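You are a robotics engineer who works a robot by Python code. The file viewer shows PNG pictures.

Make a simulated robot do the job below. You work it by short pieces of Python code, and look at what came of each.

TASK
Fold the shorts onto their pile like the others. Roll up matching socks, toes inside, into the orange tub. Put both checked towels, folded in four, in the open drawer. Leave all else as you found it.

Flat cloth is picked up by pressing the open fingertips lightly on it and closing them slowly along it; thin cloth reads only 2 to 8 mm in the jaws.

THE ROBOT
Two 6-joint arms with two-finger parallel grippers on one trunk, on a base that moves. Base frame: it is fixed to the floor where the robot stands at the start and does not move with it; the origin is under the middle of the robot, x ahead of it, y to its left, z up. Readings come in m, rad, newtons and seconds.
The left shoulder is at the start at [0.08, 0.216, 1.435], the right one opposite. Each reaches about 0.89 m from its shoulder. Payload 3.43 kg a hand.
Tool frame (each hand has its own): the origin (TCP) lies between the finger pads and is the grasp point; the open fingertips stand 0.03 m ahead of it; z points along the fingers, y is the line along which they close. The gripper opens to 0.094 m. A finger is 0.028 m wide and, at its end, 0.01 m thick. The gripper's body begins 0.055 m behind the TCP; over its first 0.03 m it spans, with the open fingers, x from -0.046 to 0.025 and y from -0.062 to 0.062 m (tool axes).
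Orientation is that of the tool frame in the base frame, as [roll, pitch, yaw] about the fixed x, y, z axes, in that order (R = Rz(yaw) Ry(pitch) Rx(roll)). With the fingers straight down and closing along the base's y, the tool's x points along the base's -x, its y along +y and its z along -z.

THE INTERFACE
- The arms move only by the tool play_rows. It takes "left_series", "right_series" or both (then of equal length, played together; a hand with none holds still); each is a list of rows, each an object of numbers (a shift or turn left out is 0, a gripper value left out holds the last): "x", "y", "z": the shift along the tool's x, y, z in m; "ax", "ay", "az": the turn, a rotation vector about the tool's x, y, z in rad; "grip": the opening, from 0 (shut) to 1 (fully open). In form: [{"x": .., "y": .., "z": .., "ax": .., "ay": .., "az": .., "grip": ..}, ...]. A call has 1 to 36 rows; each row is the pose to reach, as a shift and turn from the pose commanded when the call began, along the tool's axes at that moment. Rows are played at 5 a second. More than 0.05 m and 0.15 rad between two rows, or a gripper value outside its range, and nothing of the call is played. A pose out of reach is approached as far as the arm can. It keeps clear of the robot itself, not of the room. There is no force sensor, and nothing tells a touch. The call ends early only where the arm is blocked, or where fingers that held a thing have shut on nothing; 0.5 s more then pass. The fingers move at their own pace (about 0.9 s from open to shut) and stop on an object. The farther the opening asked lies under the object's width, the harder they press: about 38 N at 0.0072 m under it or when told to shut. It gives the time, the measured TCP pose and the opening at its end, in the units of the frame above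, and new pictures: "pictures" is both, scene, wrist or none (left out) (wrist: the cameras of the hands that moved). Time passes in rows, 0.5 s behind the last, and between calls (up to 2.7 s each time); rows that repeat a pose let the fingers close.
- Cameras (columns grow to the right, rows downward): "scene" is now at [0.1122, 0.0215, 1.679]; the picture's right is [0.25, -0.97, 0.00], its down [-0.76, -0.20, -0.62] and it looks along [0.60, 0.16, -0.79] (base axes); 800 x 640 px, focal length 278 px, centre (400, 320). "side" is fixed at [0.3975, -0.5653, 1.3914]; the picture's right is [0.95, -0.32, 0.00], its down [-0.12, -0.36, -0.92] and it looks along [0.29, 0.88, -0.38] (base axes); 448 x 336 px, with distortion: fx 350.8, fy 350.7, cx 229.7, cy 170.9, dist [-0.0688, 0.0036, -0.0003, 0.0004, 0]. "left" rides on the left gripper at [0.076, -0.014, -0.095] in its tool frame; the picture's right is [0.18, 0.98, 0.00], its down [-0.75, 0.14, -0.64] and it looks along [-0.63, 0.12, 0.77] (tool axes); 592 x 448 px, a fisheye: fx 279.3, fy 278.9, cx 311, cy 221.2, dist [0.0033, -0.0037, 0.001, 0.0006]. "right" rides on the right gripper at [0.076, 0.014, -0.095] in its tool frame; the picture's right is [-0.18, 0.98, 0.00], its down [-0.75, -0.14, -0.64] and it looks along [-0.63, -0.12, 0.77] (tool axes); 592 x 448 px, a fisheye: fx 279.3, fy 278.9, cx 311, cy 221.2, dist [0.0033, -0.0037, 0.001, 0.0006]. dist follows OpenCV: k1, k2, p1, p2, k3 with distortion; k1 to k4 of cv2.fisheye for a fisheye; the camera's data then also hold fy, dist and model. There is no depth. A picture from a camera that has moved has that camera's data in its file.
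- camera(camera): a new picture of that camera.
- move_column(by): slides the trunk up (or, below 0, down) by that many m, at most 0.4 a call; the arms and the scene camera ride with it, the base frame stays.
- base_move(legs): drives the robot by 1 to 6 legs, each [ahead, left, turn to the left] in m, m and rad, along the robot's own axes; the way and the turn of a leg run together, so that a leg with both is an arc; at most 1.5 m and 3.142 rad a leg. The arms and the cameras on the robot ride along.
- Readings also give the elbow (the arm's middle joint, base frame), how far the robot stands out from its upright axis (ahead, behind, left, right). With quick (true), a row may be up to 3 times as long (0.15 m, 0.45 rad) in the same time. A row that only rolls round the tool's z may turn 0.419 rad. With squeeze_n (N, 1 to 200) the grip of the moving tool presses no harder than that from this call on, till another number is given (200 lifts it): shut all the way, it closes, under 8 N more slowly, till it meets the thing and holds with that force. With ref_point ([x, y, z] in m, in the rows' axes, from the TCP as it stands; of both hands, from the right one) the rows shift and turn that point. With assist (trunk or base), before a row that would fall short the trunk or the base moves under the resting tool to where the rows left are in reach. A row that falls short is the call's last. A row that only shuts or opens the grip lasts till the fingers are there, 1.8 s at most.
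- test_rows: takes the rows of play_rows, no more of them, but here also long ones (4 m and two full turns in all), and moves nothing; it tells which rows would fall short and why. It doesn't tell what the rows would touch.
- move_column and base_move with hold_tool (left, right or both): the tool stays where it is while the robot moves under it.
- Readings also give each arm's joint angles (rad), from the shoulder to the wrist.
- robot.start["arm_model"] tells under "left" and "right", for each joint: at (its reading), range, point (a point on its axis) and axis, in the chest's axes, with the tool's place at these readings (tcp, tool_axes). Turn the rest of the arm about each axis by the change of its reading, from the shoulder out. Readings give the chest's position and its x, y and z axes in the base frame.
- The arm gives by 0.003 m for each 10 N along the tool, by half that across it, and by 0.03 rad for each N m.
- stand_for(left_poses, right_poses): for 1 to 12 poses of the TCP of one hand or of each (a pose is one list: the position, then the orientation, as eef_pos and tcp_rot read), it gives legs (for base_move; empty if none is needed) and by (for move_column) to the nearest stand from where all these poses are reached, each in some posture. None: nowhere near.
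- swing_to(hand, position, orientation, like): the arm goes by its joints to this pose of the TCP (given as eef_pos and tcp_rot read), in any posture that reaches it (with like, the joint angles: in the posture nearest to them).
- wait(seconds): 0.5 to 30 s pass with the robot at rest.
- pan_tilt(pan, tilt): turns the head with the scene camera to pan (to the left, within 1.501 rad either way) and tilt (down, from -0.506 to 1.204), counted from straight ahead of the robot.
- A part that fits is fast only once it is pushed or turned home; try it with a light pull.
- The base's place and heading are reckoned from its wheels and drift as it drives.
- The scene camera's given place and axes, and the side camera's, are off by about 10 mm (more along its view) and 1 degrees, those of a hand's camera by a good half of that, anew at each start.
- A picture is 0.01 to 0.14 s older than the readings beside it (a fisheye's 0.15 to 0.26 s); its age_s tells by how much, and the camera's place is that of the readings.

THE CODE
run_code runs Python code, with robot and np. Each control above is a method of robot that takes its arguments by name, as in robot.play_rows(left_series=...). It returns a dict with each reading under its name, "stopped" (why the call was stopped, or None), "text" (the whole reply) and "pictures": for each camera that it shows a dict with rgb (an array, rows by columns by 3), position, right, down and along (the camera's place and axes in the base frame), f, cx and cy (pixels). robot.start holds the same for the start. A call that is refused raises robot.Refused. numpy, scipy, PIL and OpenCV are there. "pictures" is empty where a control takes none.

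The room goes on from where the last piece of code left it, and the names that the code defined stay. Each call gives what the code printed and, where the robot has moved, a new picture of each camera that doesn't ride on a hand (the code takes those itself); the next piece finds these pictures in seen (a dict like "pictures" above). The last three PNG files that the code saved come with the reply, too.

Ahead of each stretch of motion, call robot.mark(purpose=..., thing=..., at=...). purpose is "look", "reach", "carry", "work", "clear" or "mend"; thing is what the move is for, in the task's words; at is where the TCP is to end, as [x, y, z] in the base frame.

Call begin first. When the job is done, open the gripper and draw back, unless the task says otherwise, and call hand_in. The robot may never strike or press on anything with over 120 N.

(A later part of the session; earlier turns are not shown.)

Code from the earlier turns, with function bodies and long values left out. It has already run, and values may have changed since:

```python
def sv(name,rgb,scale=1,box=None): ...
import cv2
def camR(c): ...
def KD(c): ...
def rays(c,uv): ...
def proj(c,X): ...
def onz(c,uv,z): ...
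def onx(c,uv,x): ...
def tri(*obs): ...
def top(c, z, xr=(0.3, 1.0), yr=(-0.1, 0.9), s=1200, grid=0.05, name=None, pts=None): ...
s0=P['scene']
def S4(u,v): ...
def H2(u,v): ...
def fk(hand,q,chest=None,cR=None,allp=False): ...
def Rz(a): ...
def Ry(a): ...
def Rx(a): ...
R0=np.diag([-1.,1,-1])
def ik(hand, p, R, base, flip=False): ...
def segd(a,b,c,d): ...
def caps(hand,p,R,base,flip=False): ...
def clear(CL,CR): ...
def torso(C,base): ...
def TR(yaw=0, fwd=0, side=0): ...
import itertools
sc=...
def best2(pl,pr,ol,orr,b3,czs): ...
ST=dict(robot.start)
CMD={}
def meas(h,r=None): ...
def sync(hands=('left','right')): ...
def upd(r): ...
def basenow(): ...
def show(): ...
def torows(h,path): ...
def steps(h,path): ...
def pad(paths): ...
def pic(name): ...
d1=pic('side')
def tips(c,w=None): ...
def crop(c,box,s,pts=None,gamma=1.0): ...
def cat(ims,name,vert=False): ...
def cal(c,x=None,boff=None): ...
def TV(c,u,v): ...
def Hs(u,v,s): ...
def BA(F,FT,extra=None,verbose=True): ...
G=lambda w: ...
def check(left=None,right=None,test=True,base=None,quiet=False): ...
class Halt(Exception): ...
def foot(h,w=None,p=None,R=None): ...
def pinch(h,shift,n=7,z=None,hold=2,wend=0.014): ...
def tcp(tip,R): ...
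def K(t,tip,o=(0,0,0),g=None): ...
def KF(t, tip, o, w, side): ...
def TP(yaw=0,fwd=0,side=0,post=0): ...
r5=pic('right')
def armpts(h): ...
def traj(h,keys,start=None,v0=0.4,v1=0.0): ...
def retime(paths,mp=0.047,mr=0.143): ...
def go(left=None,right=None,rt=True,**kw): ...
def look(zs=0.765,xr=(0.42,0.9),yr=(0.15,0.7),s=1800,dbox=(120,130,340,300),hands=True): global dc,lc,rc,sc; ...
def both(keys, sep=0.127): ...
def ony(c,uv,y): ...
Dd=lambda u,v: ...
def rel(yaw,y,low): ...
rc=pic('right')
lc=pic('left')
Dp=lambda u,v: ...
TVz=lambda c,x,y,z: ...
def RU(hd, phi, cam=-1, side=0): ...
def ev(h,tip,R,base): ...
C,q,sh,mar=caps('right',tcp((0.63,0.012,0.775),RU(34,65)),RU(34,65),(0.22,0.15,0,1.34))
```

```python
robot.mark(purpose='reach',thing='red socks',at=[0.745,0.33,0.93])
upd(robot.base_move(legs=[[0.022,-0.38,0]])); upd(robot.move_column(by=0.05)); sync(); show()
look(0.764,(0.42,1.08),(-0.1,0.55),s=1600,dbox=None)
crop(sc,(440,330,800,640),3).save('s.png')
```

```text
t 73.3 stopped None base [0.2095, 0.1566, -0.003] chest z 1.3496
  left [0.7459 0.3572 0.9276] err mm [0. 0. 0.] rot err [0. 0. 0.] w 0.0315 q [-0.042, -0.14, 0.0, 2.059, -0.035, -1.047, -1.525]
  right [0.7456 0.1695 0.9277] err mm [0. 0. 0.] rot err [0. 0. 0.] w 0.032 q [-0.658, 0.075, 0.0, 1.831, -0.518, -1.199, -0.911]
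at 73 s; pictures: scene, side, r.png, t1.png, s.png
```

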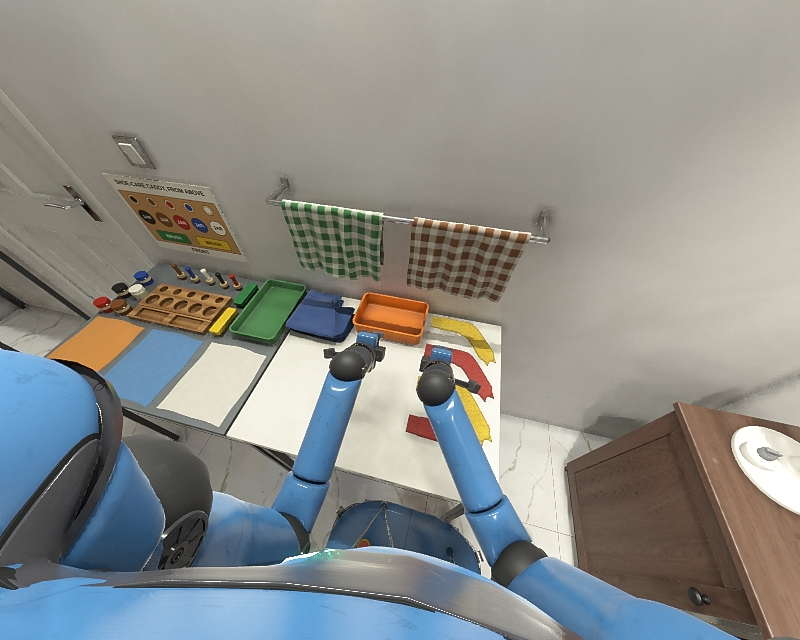

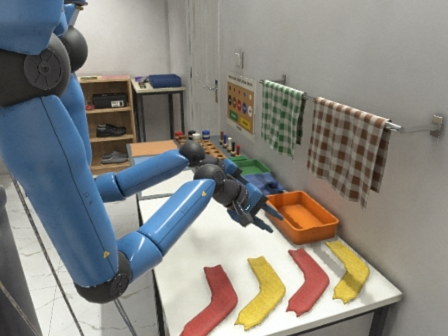

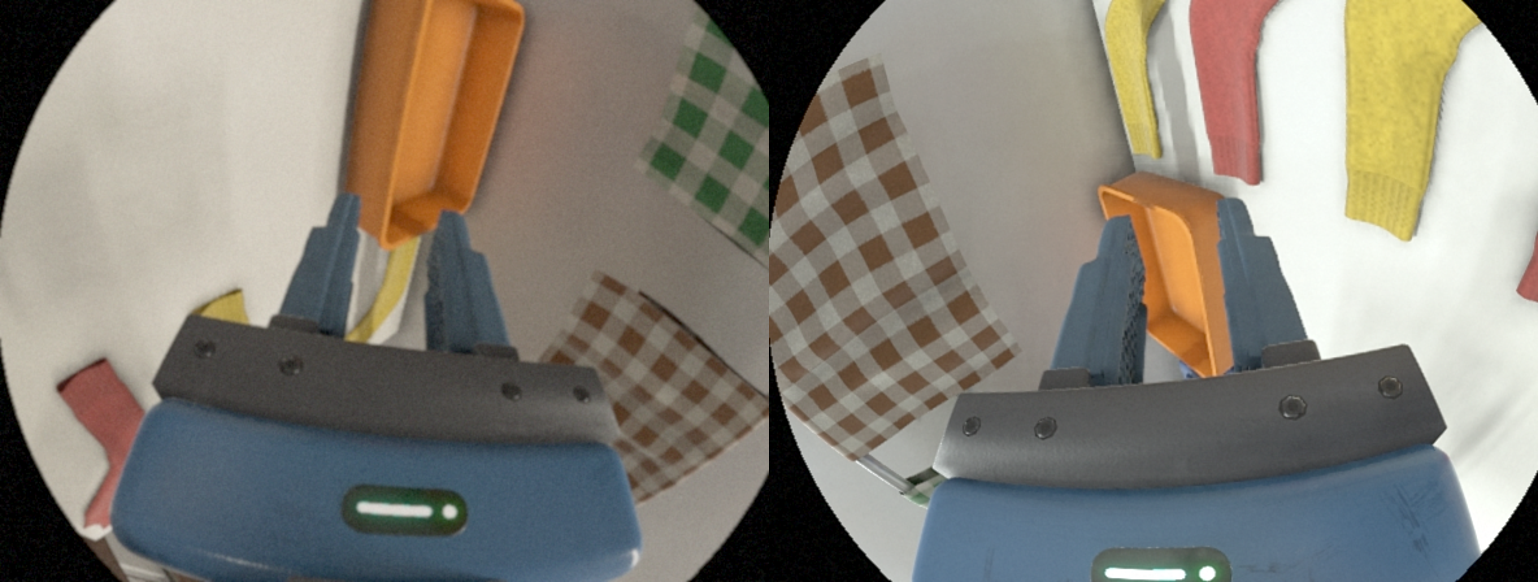

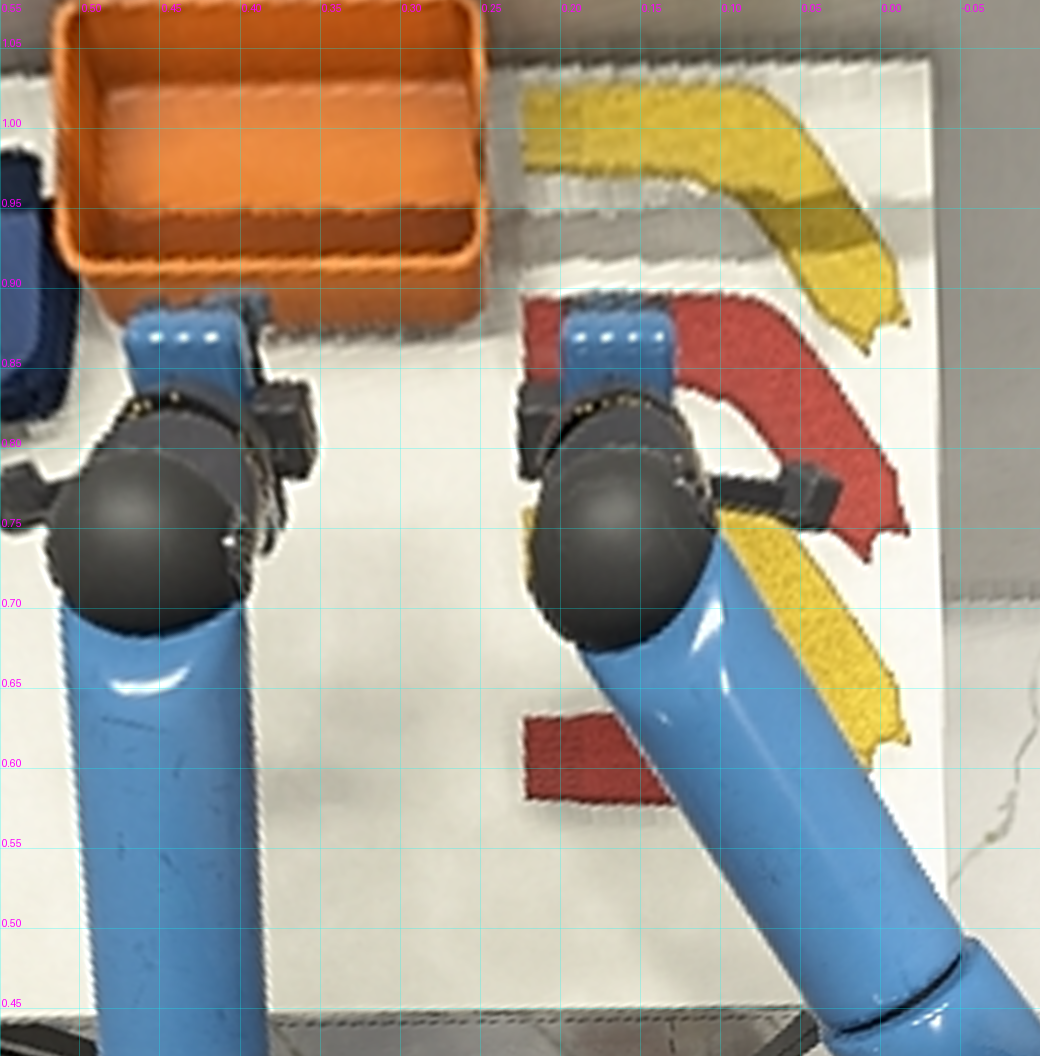

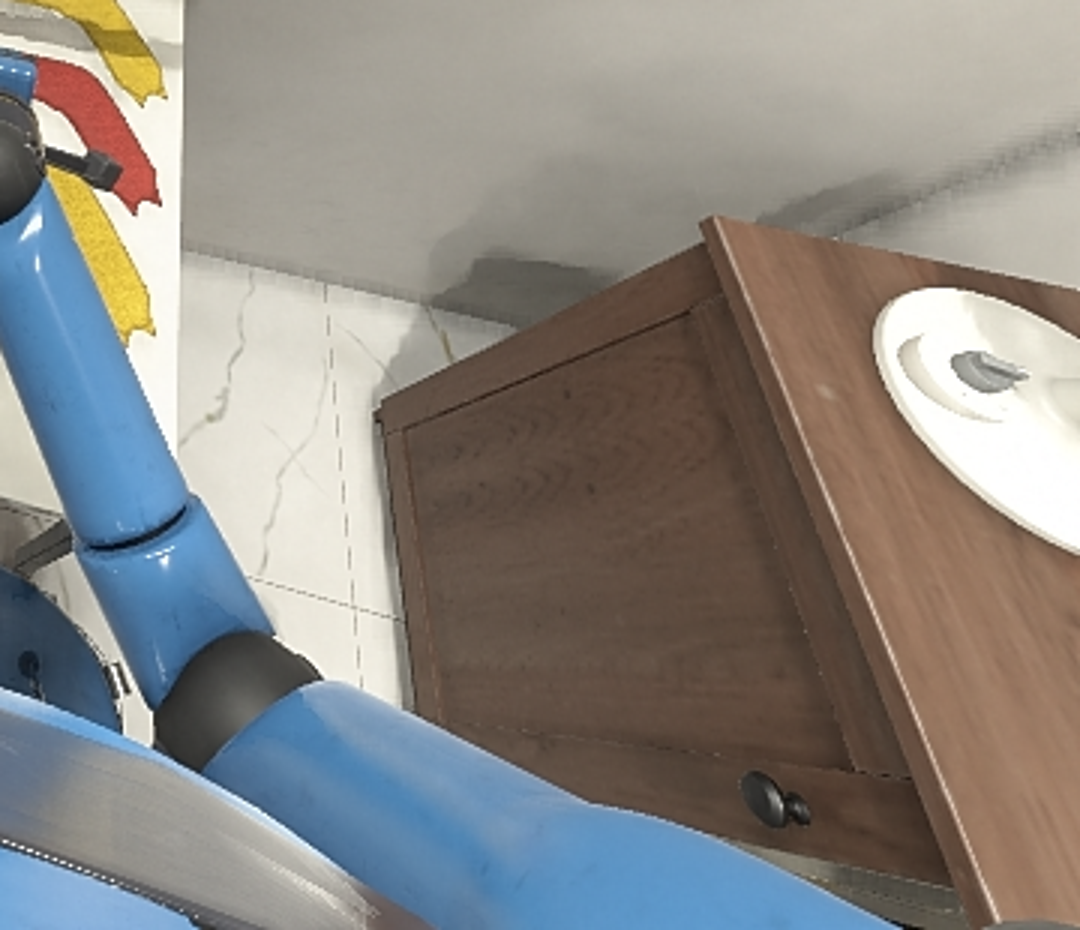

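```python
print(ST['stands out'],ST['left_elbow'],ST['right_elbow'])
crop(sc,(310,460,510,600),6,None,0.6).save('s.png')
for z in(0,0.15,0.3): print(z,onz(cal(sc),[(390,500),(430,508),(460,530),(478,560),(445,521),(462,505)],z).round(2).tolist())
a=np.asarray(dc['rgb']).astype(float); b=np.asarray(d1['rgb']).astype(float)
for box in[(330,230,440,336),(300,260,400,336)]:
    A=cv2.cvtColor(a[box[1]:box[3],box[0]:box[2]].astype(np.float32),cv2.COLOR_RGB2GRAY);B=cv2.cvtColor(b[box[1]:box[3],box[0]:box[2]].astype(np.float32),cv2.COLOR_RGB2GRAY)
    print(cv2.phaseCorrelate(A,B))
cat([crop(s0,(310,420,540,640),3.5,None,0.6),crop(d1,(0,200,200,336),4,None,0.6)],'d.png')
```

```text
[0.58, 0.39, 0.36, 0.36] [0.278, 0.37, 0.986] [0.341, -0.023, 0.991]
0 [[0.48, 0.26, 0.0], [0.5, 0.06, 0.0], [0.45, -0.08, 0.0], [0.37, -0.17, 0.0], [0.47, -0.01, 0.0], [0.55, -0.08, 0.0]]
0.15 [[0.47, 0.25, 0.15], [0.48, 0.07, 0.15], [0.44, -0.06, 0.15], [0.37, -0.14, 0.15], [0.46, 0.01, 0.15], [0.53, -0.06, 0.15]]
0.3 [[0.45, 0.24, 0.3], [0.47, 0.09, 0.3], [0.43, -0.03, 0.3], [0.36, -0.11, 0.3], [0.44, 0.02, 0.3], [0.51, -0.03, 0.3]]
((-0.012105505085564516, -0.006932984997128244), 0.9862534623087188)
((0.022528824539499226, 0.015077217965021816), 1.0102933741807938)
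at 73 s; pictures: s.png, d.png
```

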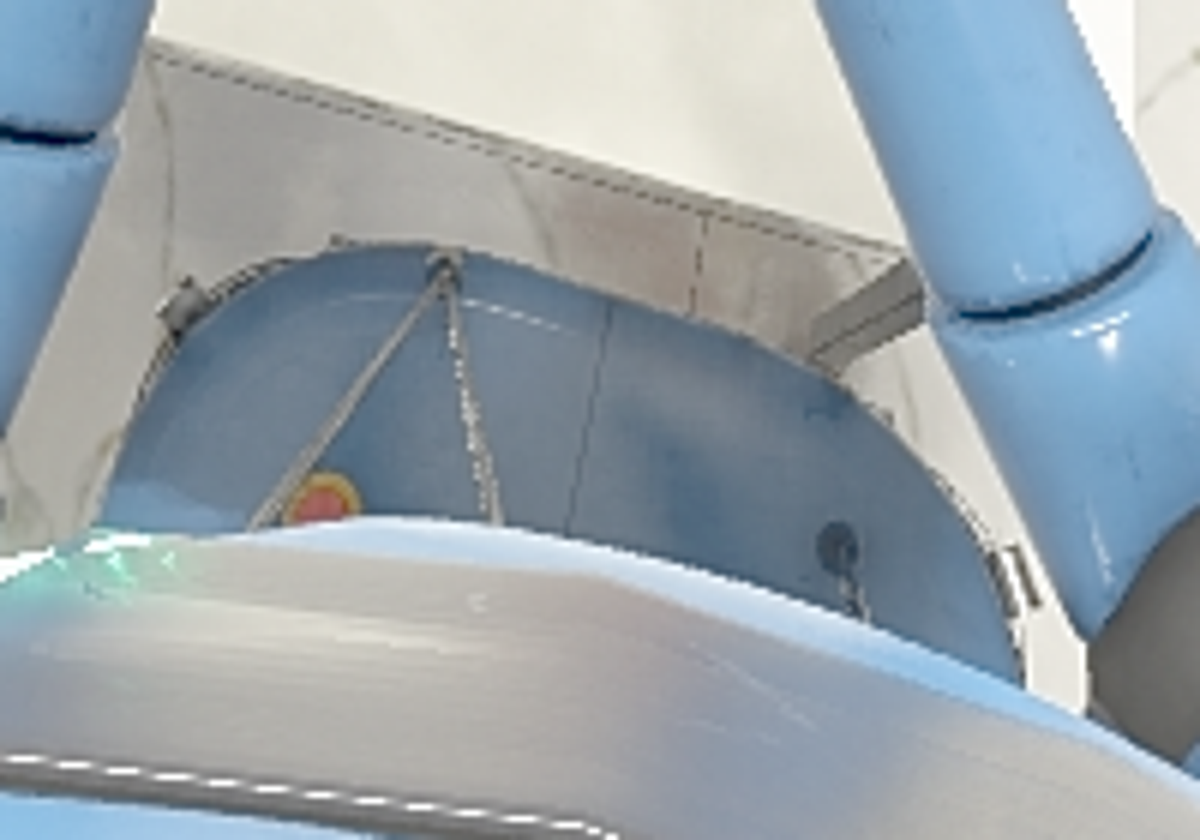

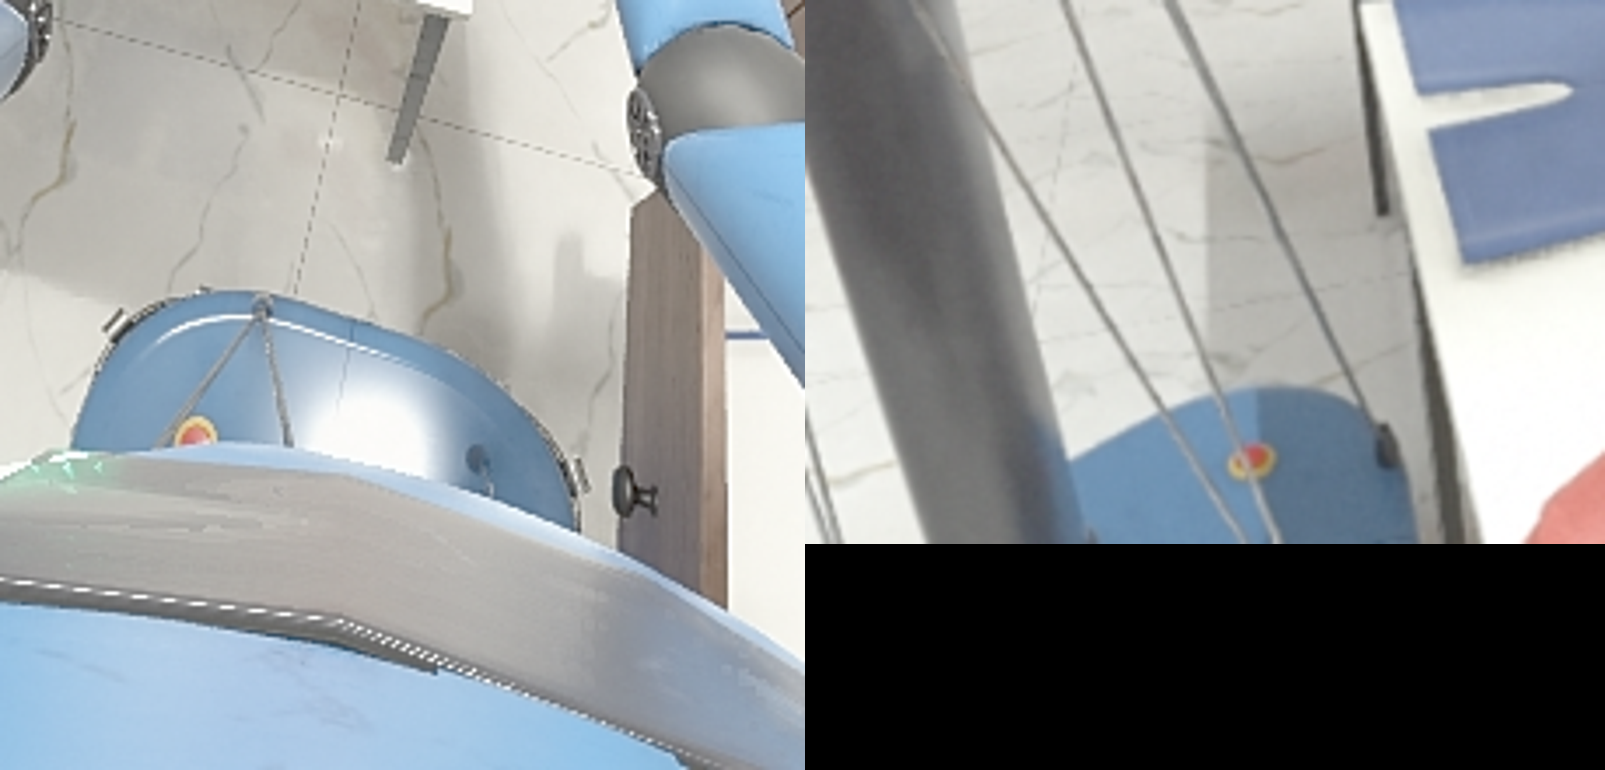

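```python
def lowtip(xy,R,zlow,w=0.04):
    # tip-centre point such that the lowest fingertip corner is at zlow
    lo=min((R@np.array([a,s*b,0]))[2] for a in(-.014,.014) for s in(-1,1) for b in(w/2,w/2+.008))
    return np.array([xy[0],xy[1],zlow-lo])
RL=TR(0,15,0); RR=RU(34,0)
pl=traj('left',[K(8,(0.83,0.25,0.865),TP(-40,30),G(0.04)),K(15,lowtip((0.873,0.172),RL,0.79),RL),K(20,lowtip((0.873,0.172),RL,0.760),RL)])
pr=traj('right',[K(7,(0.775,0.07,0.84),TP(108,20),G(0.04)),K(14,(0.776,0.024,0.79),RR),K(20,(0.776,0.024,0.760),RR)])
robot.mark(purpose='reach',thing='red socks',at=[0.865,0.172,0.79])
go(pl,pr)
SB=dict(zs=0.764,xr=(0.42,1.08),yr=(-0.1,0.35),s=1600,dbox=(160,200,400,336))
look(**SB)
```

```text
rows 20 {'left': (0.0205, 0.142), 'right': (0.0201, 0.102)} arms/torso/joint margin/short [0.014 0.025 0.324 0.   ]
every row is in reach
t 77.9 stopped None base [0.2096, 0.1566, -0.003] chest z 1.3497
  left [0.8645 0.1719 0.7943] err mm [-0.7 -0.1  1.7] rot err [-0.002 -0.007 -0.   ] w 0.0385 q [-0.363, 0.653, 0.0, 0.742, -0.103, -1.145, 0.394]
  right [0.7758 0.0241 0.7924] err mm [-0.2  0.1  2.4] rot err [ 0.003 -0.005  0.   ] w 0.04 q [-0.175, 0.394, 0.0, 1.192, 0.002, -1.583, -1.991]
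wall 11.4
at 78 s; pictures: scene, side, r.png, t1.png, d.png
```

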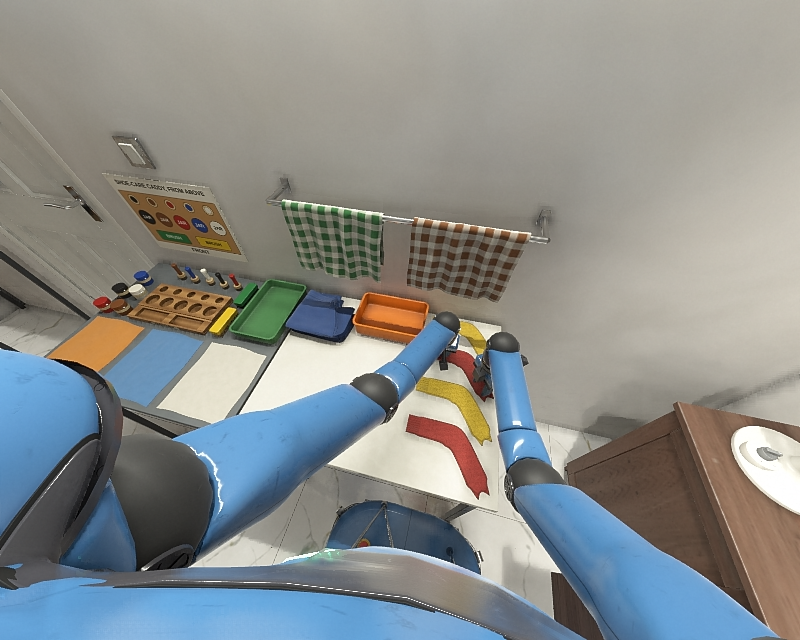

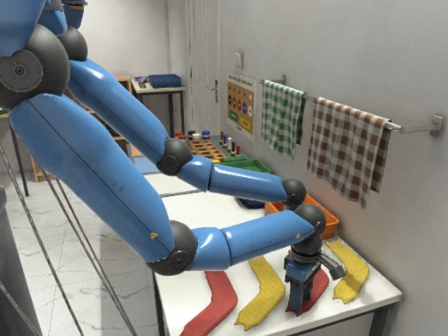

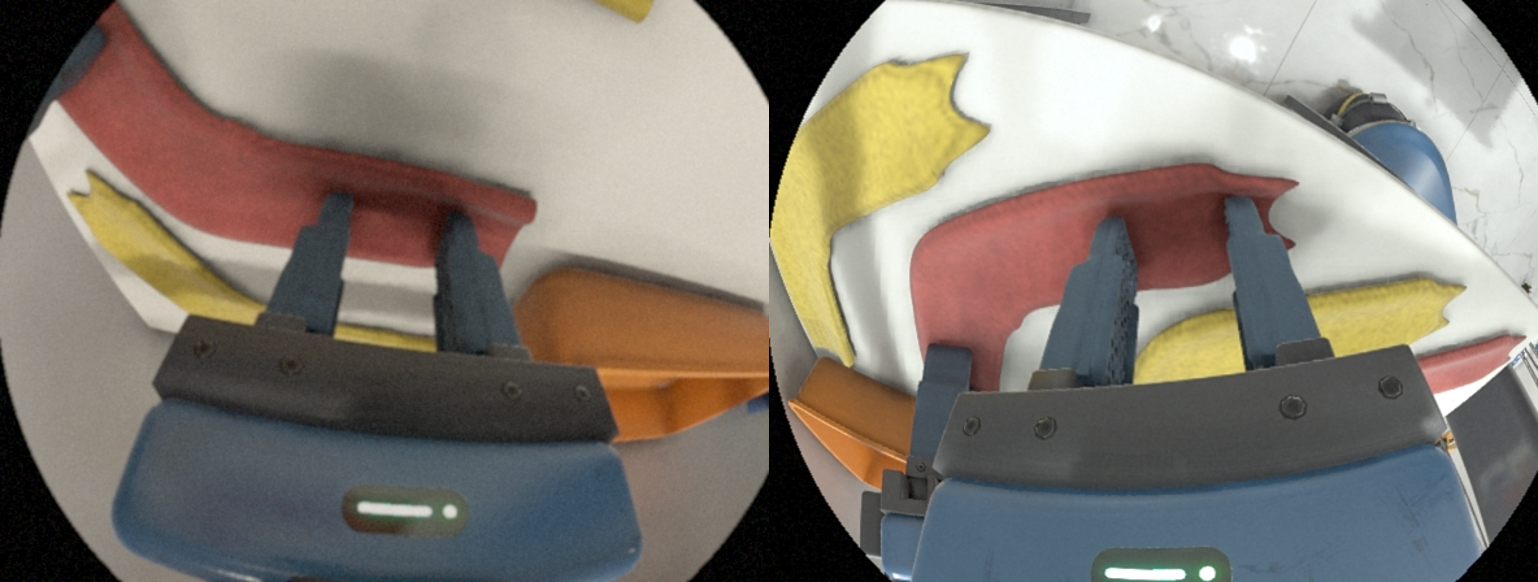

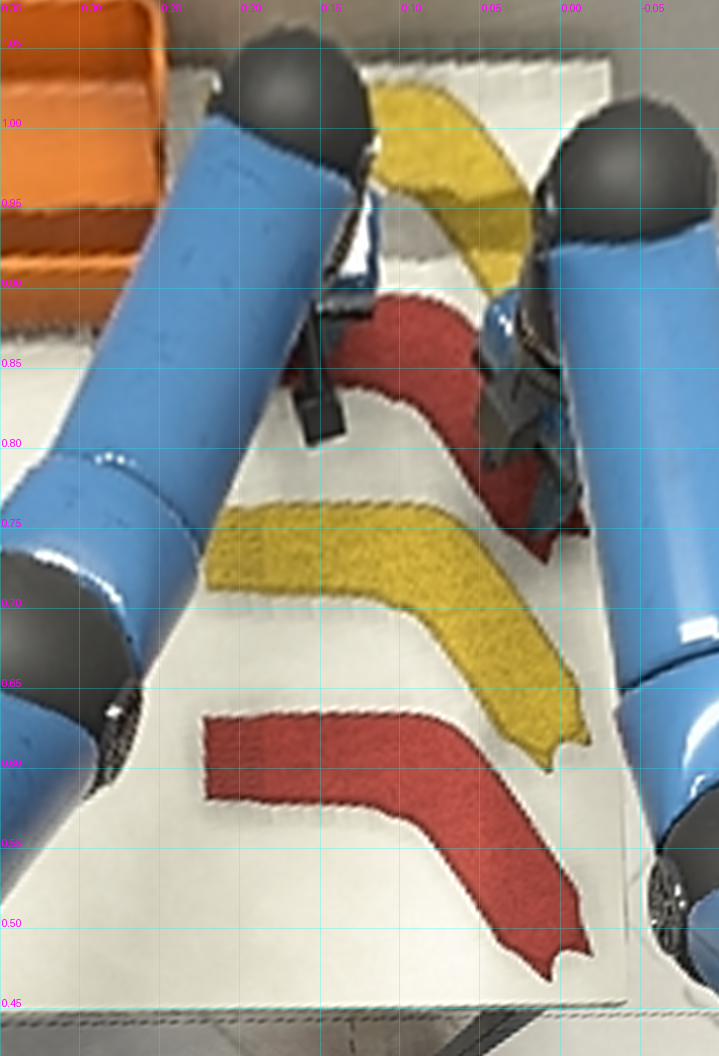

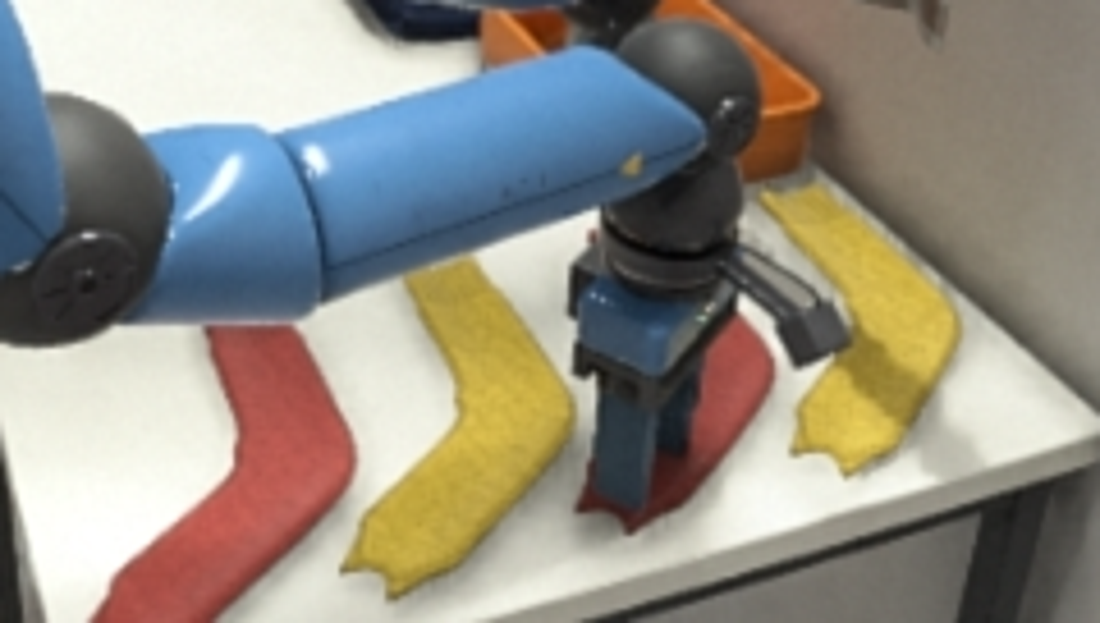

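```python
U=lambda hd: np.array([np.cos(np.radians(hd)),np.sin(np.radians(hd)),0])
robot.mark(purpose='carry',thing='red socks',at=[0.603,0.156,0.80])
go(pinch('left',(0,-0.0165,0),n=5,hold=2),pinch('right',U(34)*0.0165,n=5,hold=2),squeeze_n=8)
def carry(h,keys):
    p,R=CMD[h]; return traj(h,[(t,p+np.array(d),R,None) for t,d in keys])
if min(ST['left_gripper_width'],ST['right_gripper_width'])>0.002:
    k=[(5,(-0.015,0,0.045)),(11,(-0.13,0,0.062)),(18,(-0.25,0,0.045)),(22,(-0.2615,0,0.02))]
    go(carry('left',k),carry('right',k))
look(**SB)
```

```text
rows 7 {'left': (0.0079, 0.0), 'right': (0.0079, 0.0)} arms/torso/joint margin/short [-0.015  0.125  0.433  0.   ]
every row is in reach
t 80.9 stopped None base [0.2095, 0.1566, -0.003] chest z 1.3497
  left [0.8652 0.1553 0.7941] err mm [-0.  -0.2  1.5] rot err [-0.002 -0.002 -0.001] w 0.0123 q [-0.389, 0.695, 0.0, 0.665, -0.108, -1.117, 0.426]
  right [0.7897 0.0333 0.7923] err mm [0.  0.1 2.3] rot err [ 0.    -0.004 -0.002] w 0.011 q [-0.188, 0.447, 0.0, 1.112, 0.0, -1.553, -1.974]
wall 22.9
rows 22 {'left': (0.0238, 0.0), 'right': (0.0238, 0.0)} arms/torso/joint margin/short [-0.015  0.021  0.106  0.   ]
every row is in reach
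t 85.9 stopped None base [0.2095, 0.1566, -0.003] chest z 1.3497
  left [0.6037 0.1555 0.8137] err mm [-0.   0.   1.1] rot err [-0.002 -0.002 -0.001] w 0.0037 q [-0.689, -0.054, 0.0, 1.822, -0.164, -1.562, 0.674]
  right [0.5281 0.0332 0.8109] err mm [-0.1 -0.   0.9] rot err [-0.002  0.003 -0.004] w 0.0043 q [-0.38, -0.276, 0.0, 2.04, 0.0, -1.768, -1.78]
wall 43.9
at 86 s; pictures: scene, side, r.png, t1.png, d.png
```

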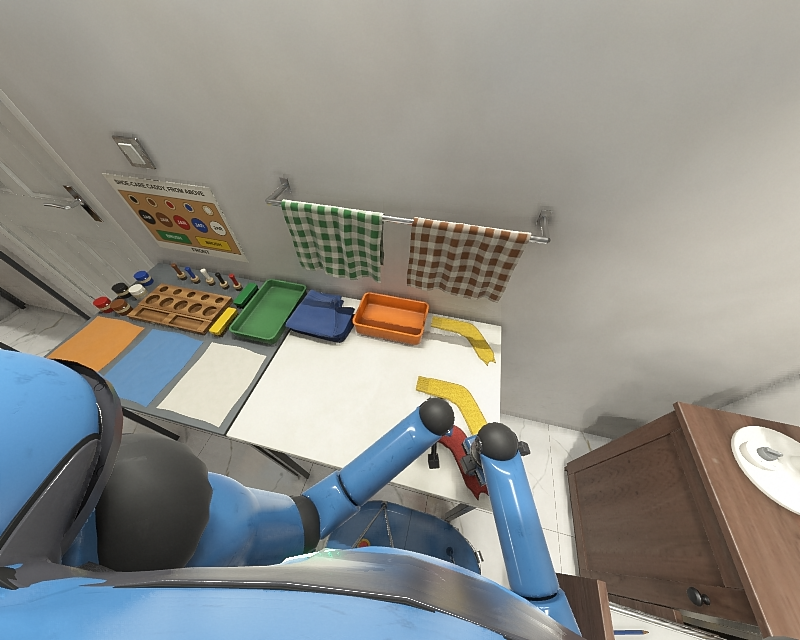

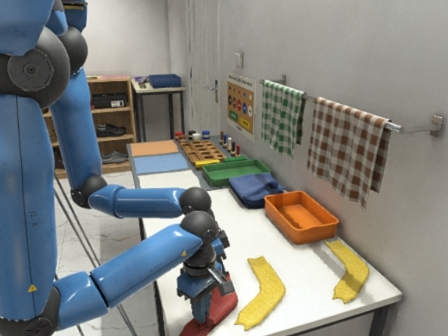

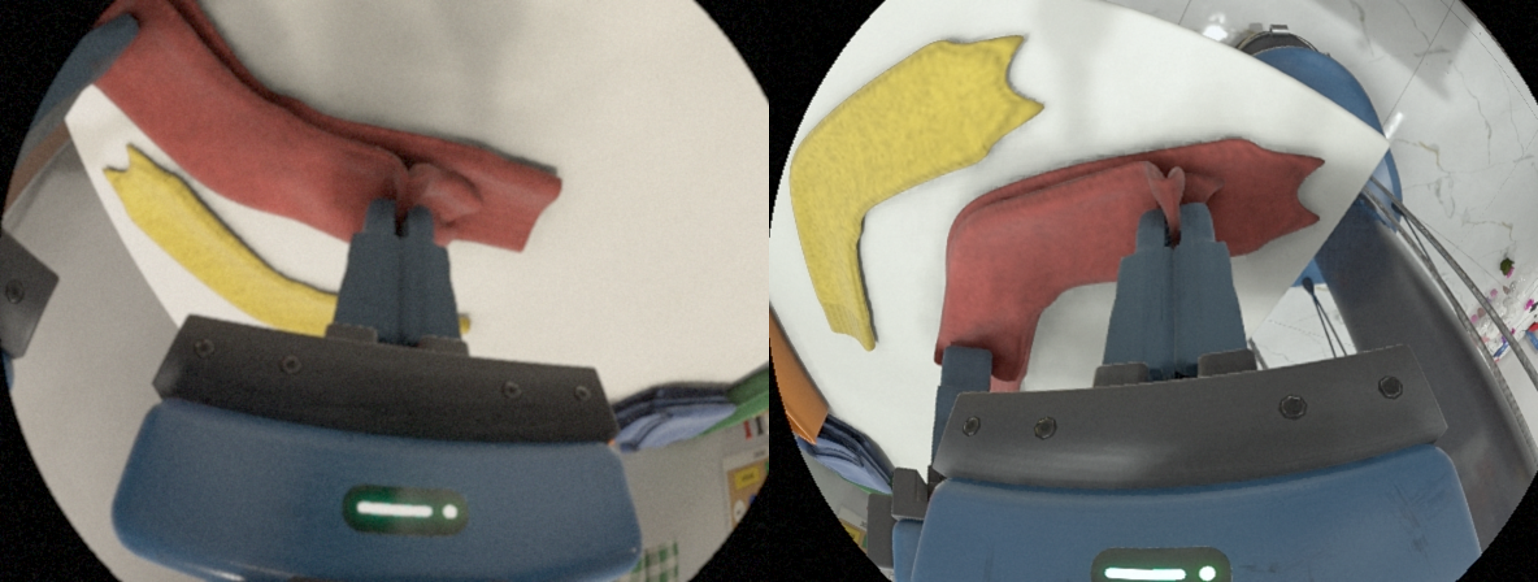

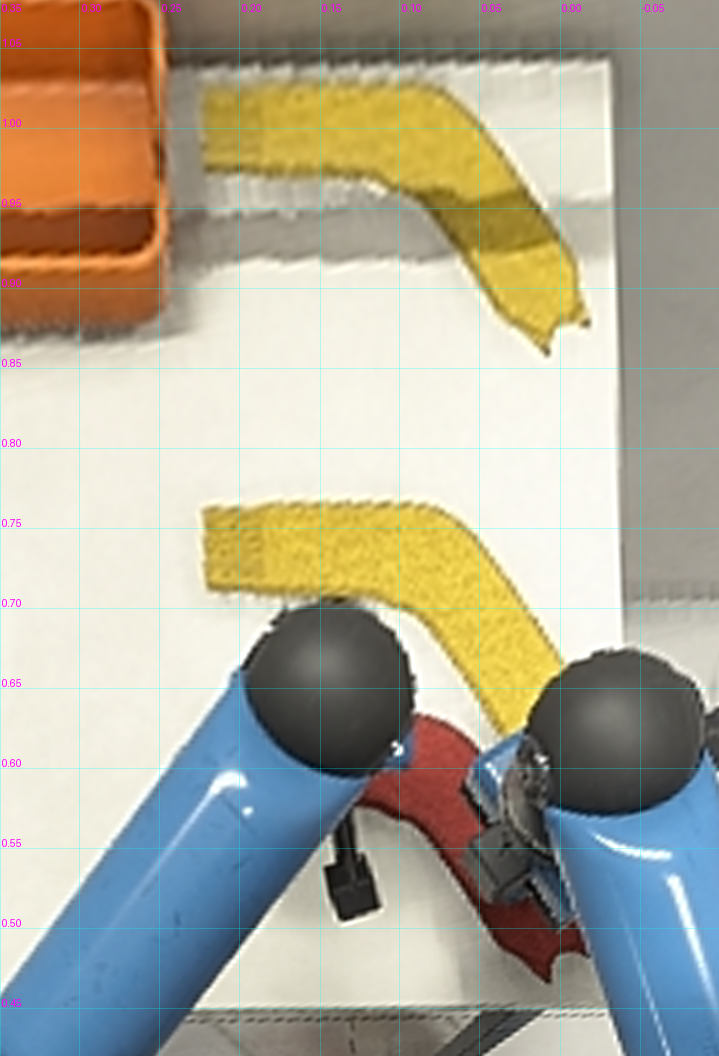

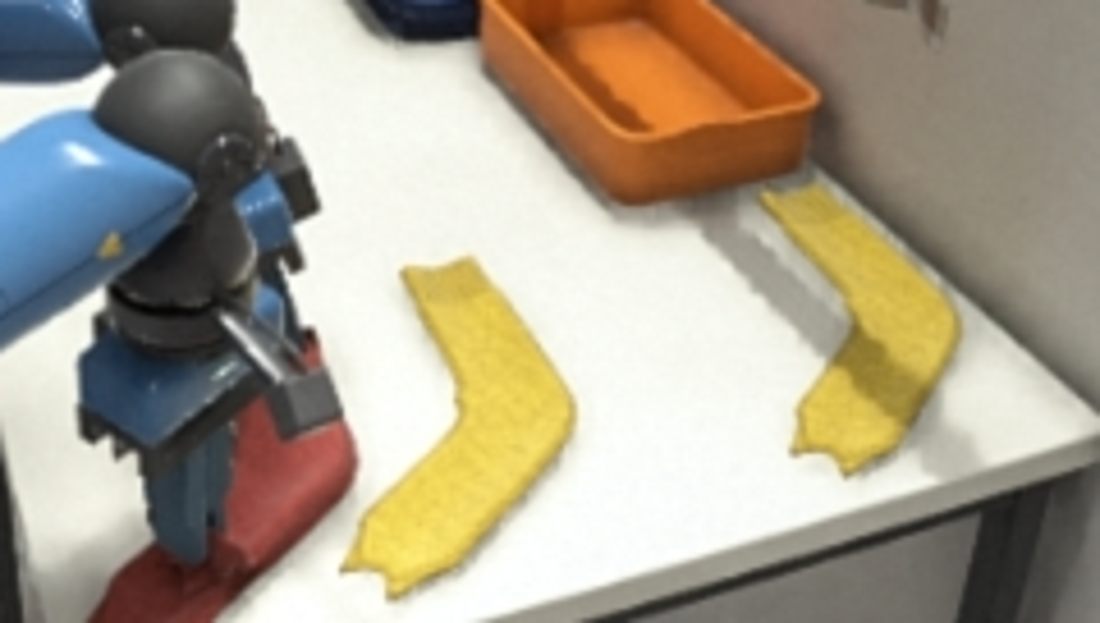

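```python
def setdown(h,dz,out,w=0.046,up=0.05,nxt=None):
    p,R=CMD[h]; out=np.array(out,float); q=p+[0,0,dz]; P=traj(h,[(4,q,R,0)])
    for i,wi in enumerate(np.linspace(0.014,w,5)): P.append((q+out*(wi-0.005)/2,R,G(wi)))
    e=P[-1]; P+=[(e[0]+[0,0,0.0004],R,e[2])]
    return P+traj(h,[(6,e[0]+[0,0,up],R,e[2])],start=P[-1])
robot.mark(purpose='carry',thing='red socks',at=[0.604,0.176,0.80])
go(setdown('left',-0.0165,(0,1,0)),setdown('right',-0.0165,-U(34)))
look(**SB)
top(cal(rc),0.768,(0.42,0.7),(-0.06,0.26),s=3000,name='d.png',grid=0.02);
```

```text
rows 16 {'left': (0.0115, 0.0), 'right': (0.0115, 0.0)} arms/torso/joint margin/short [-0.015  0.021  0.151  0.   ]
every row is in reach
t 89.4 stopped None base [0.2095, 0.1566, -0.003] chest z 1.3496
  left [0.6035 0.1756 0.8469] err mm [-0.2 -0.4  0.8] rot err [-0.002 -0.    -0.001] w 0.0455 q [-0.642, -0.075, 0.0, 1.95, -0.155, -1.66, 0.611]
  right [0.5108 0.0215 0.8447] err mm [-0.4 -0.3  1.2] rot err [-0.     0.    -0.006] w 0.046 q [-0.361, -0.323, 0.0, 2.185, 0.0, -1.861, -1.798]
wall 29.3
at 89 s; pictures: scene, side, r.png, t1.png, d.png
```

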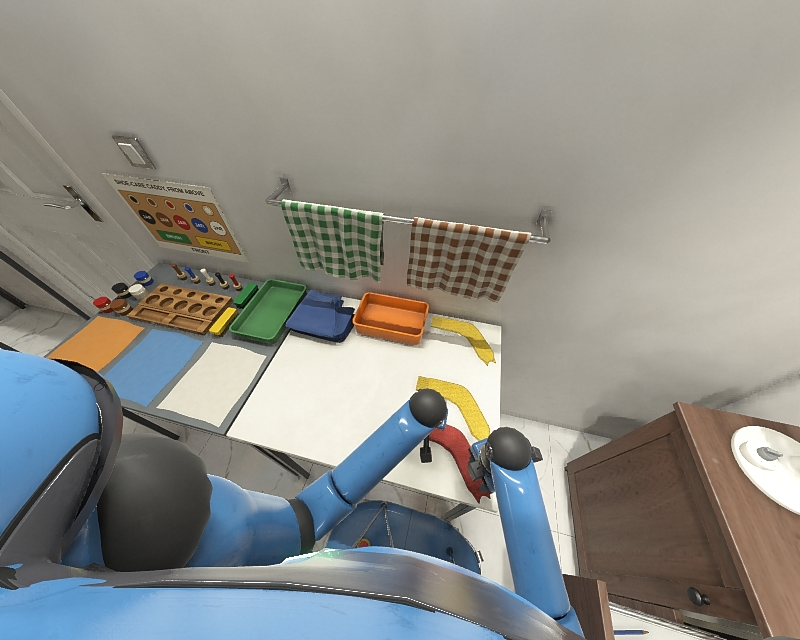

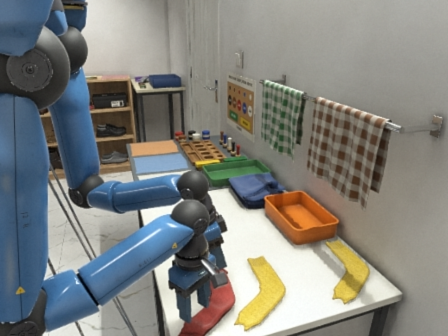

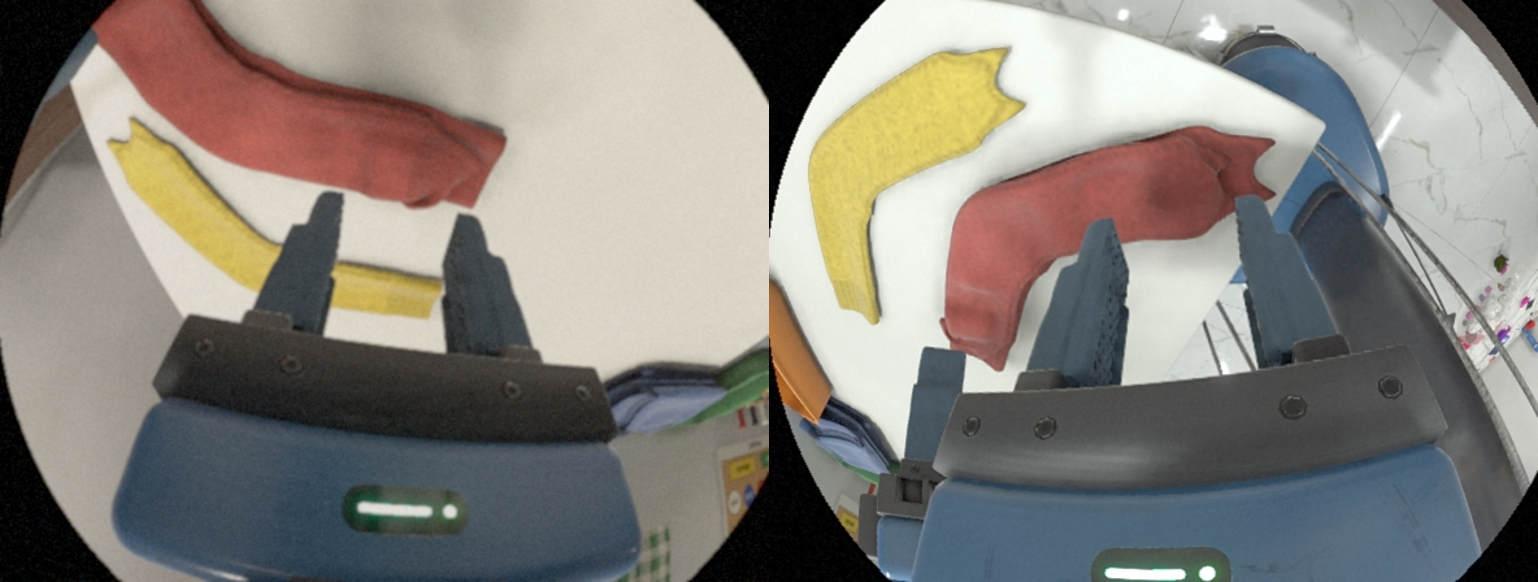

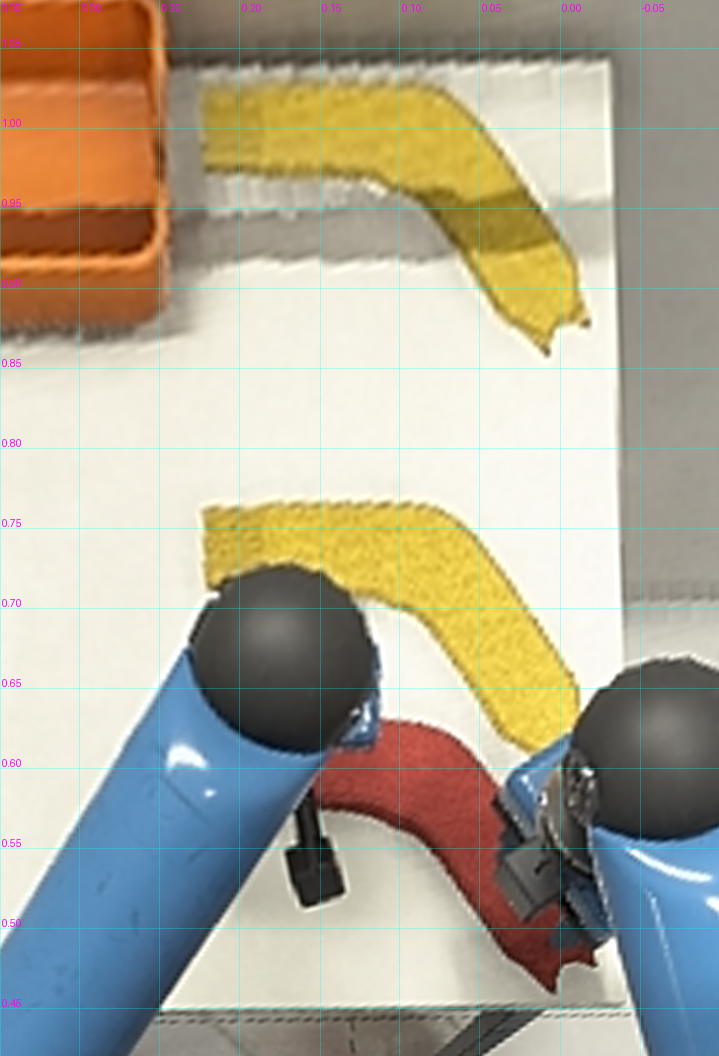

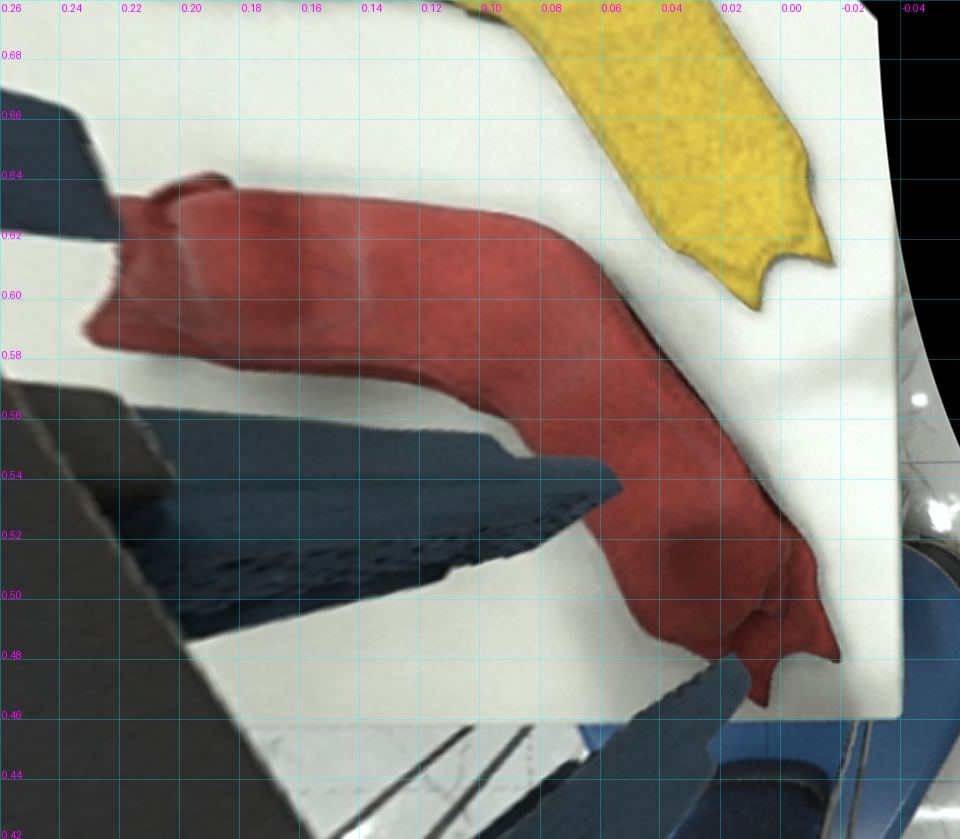

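```python
crop(rc,(230,70,430,210),7,None,0.7).save('r.png'); crop(lc,(240,50,420,190),7,None,0.7).save('l.png')
```

```text
at 89 s; pictures: r.png, l.png
```

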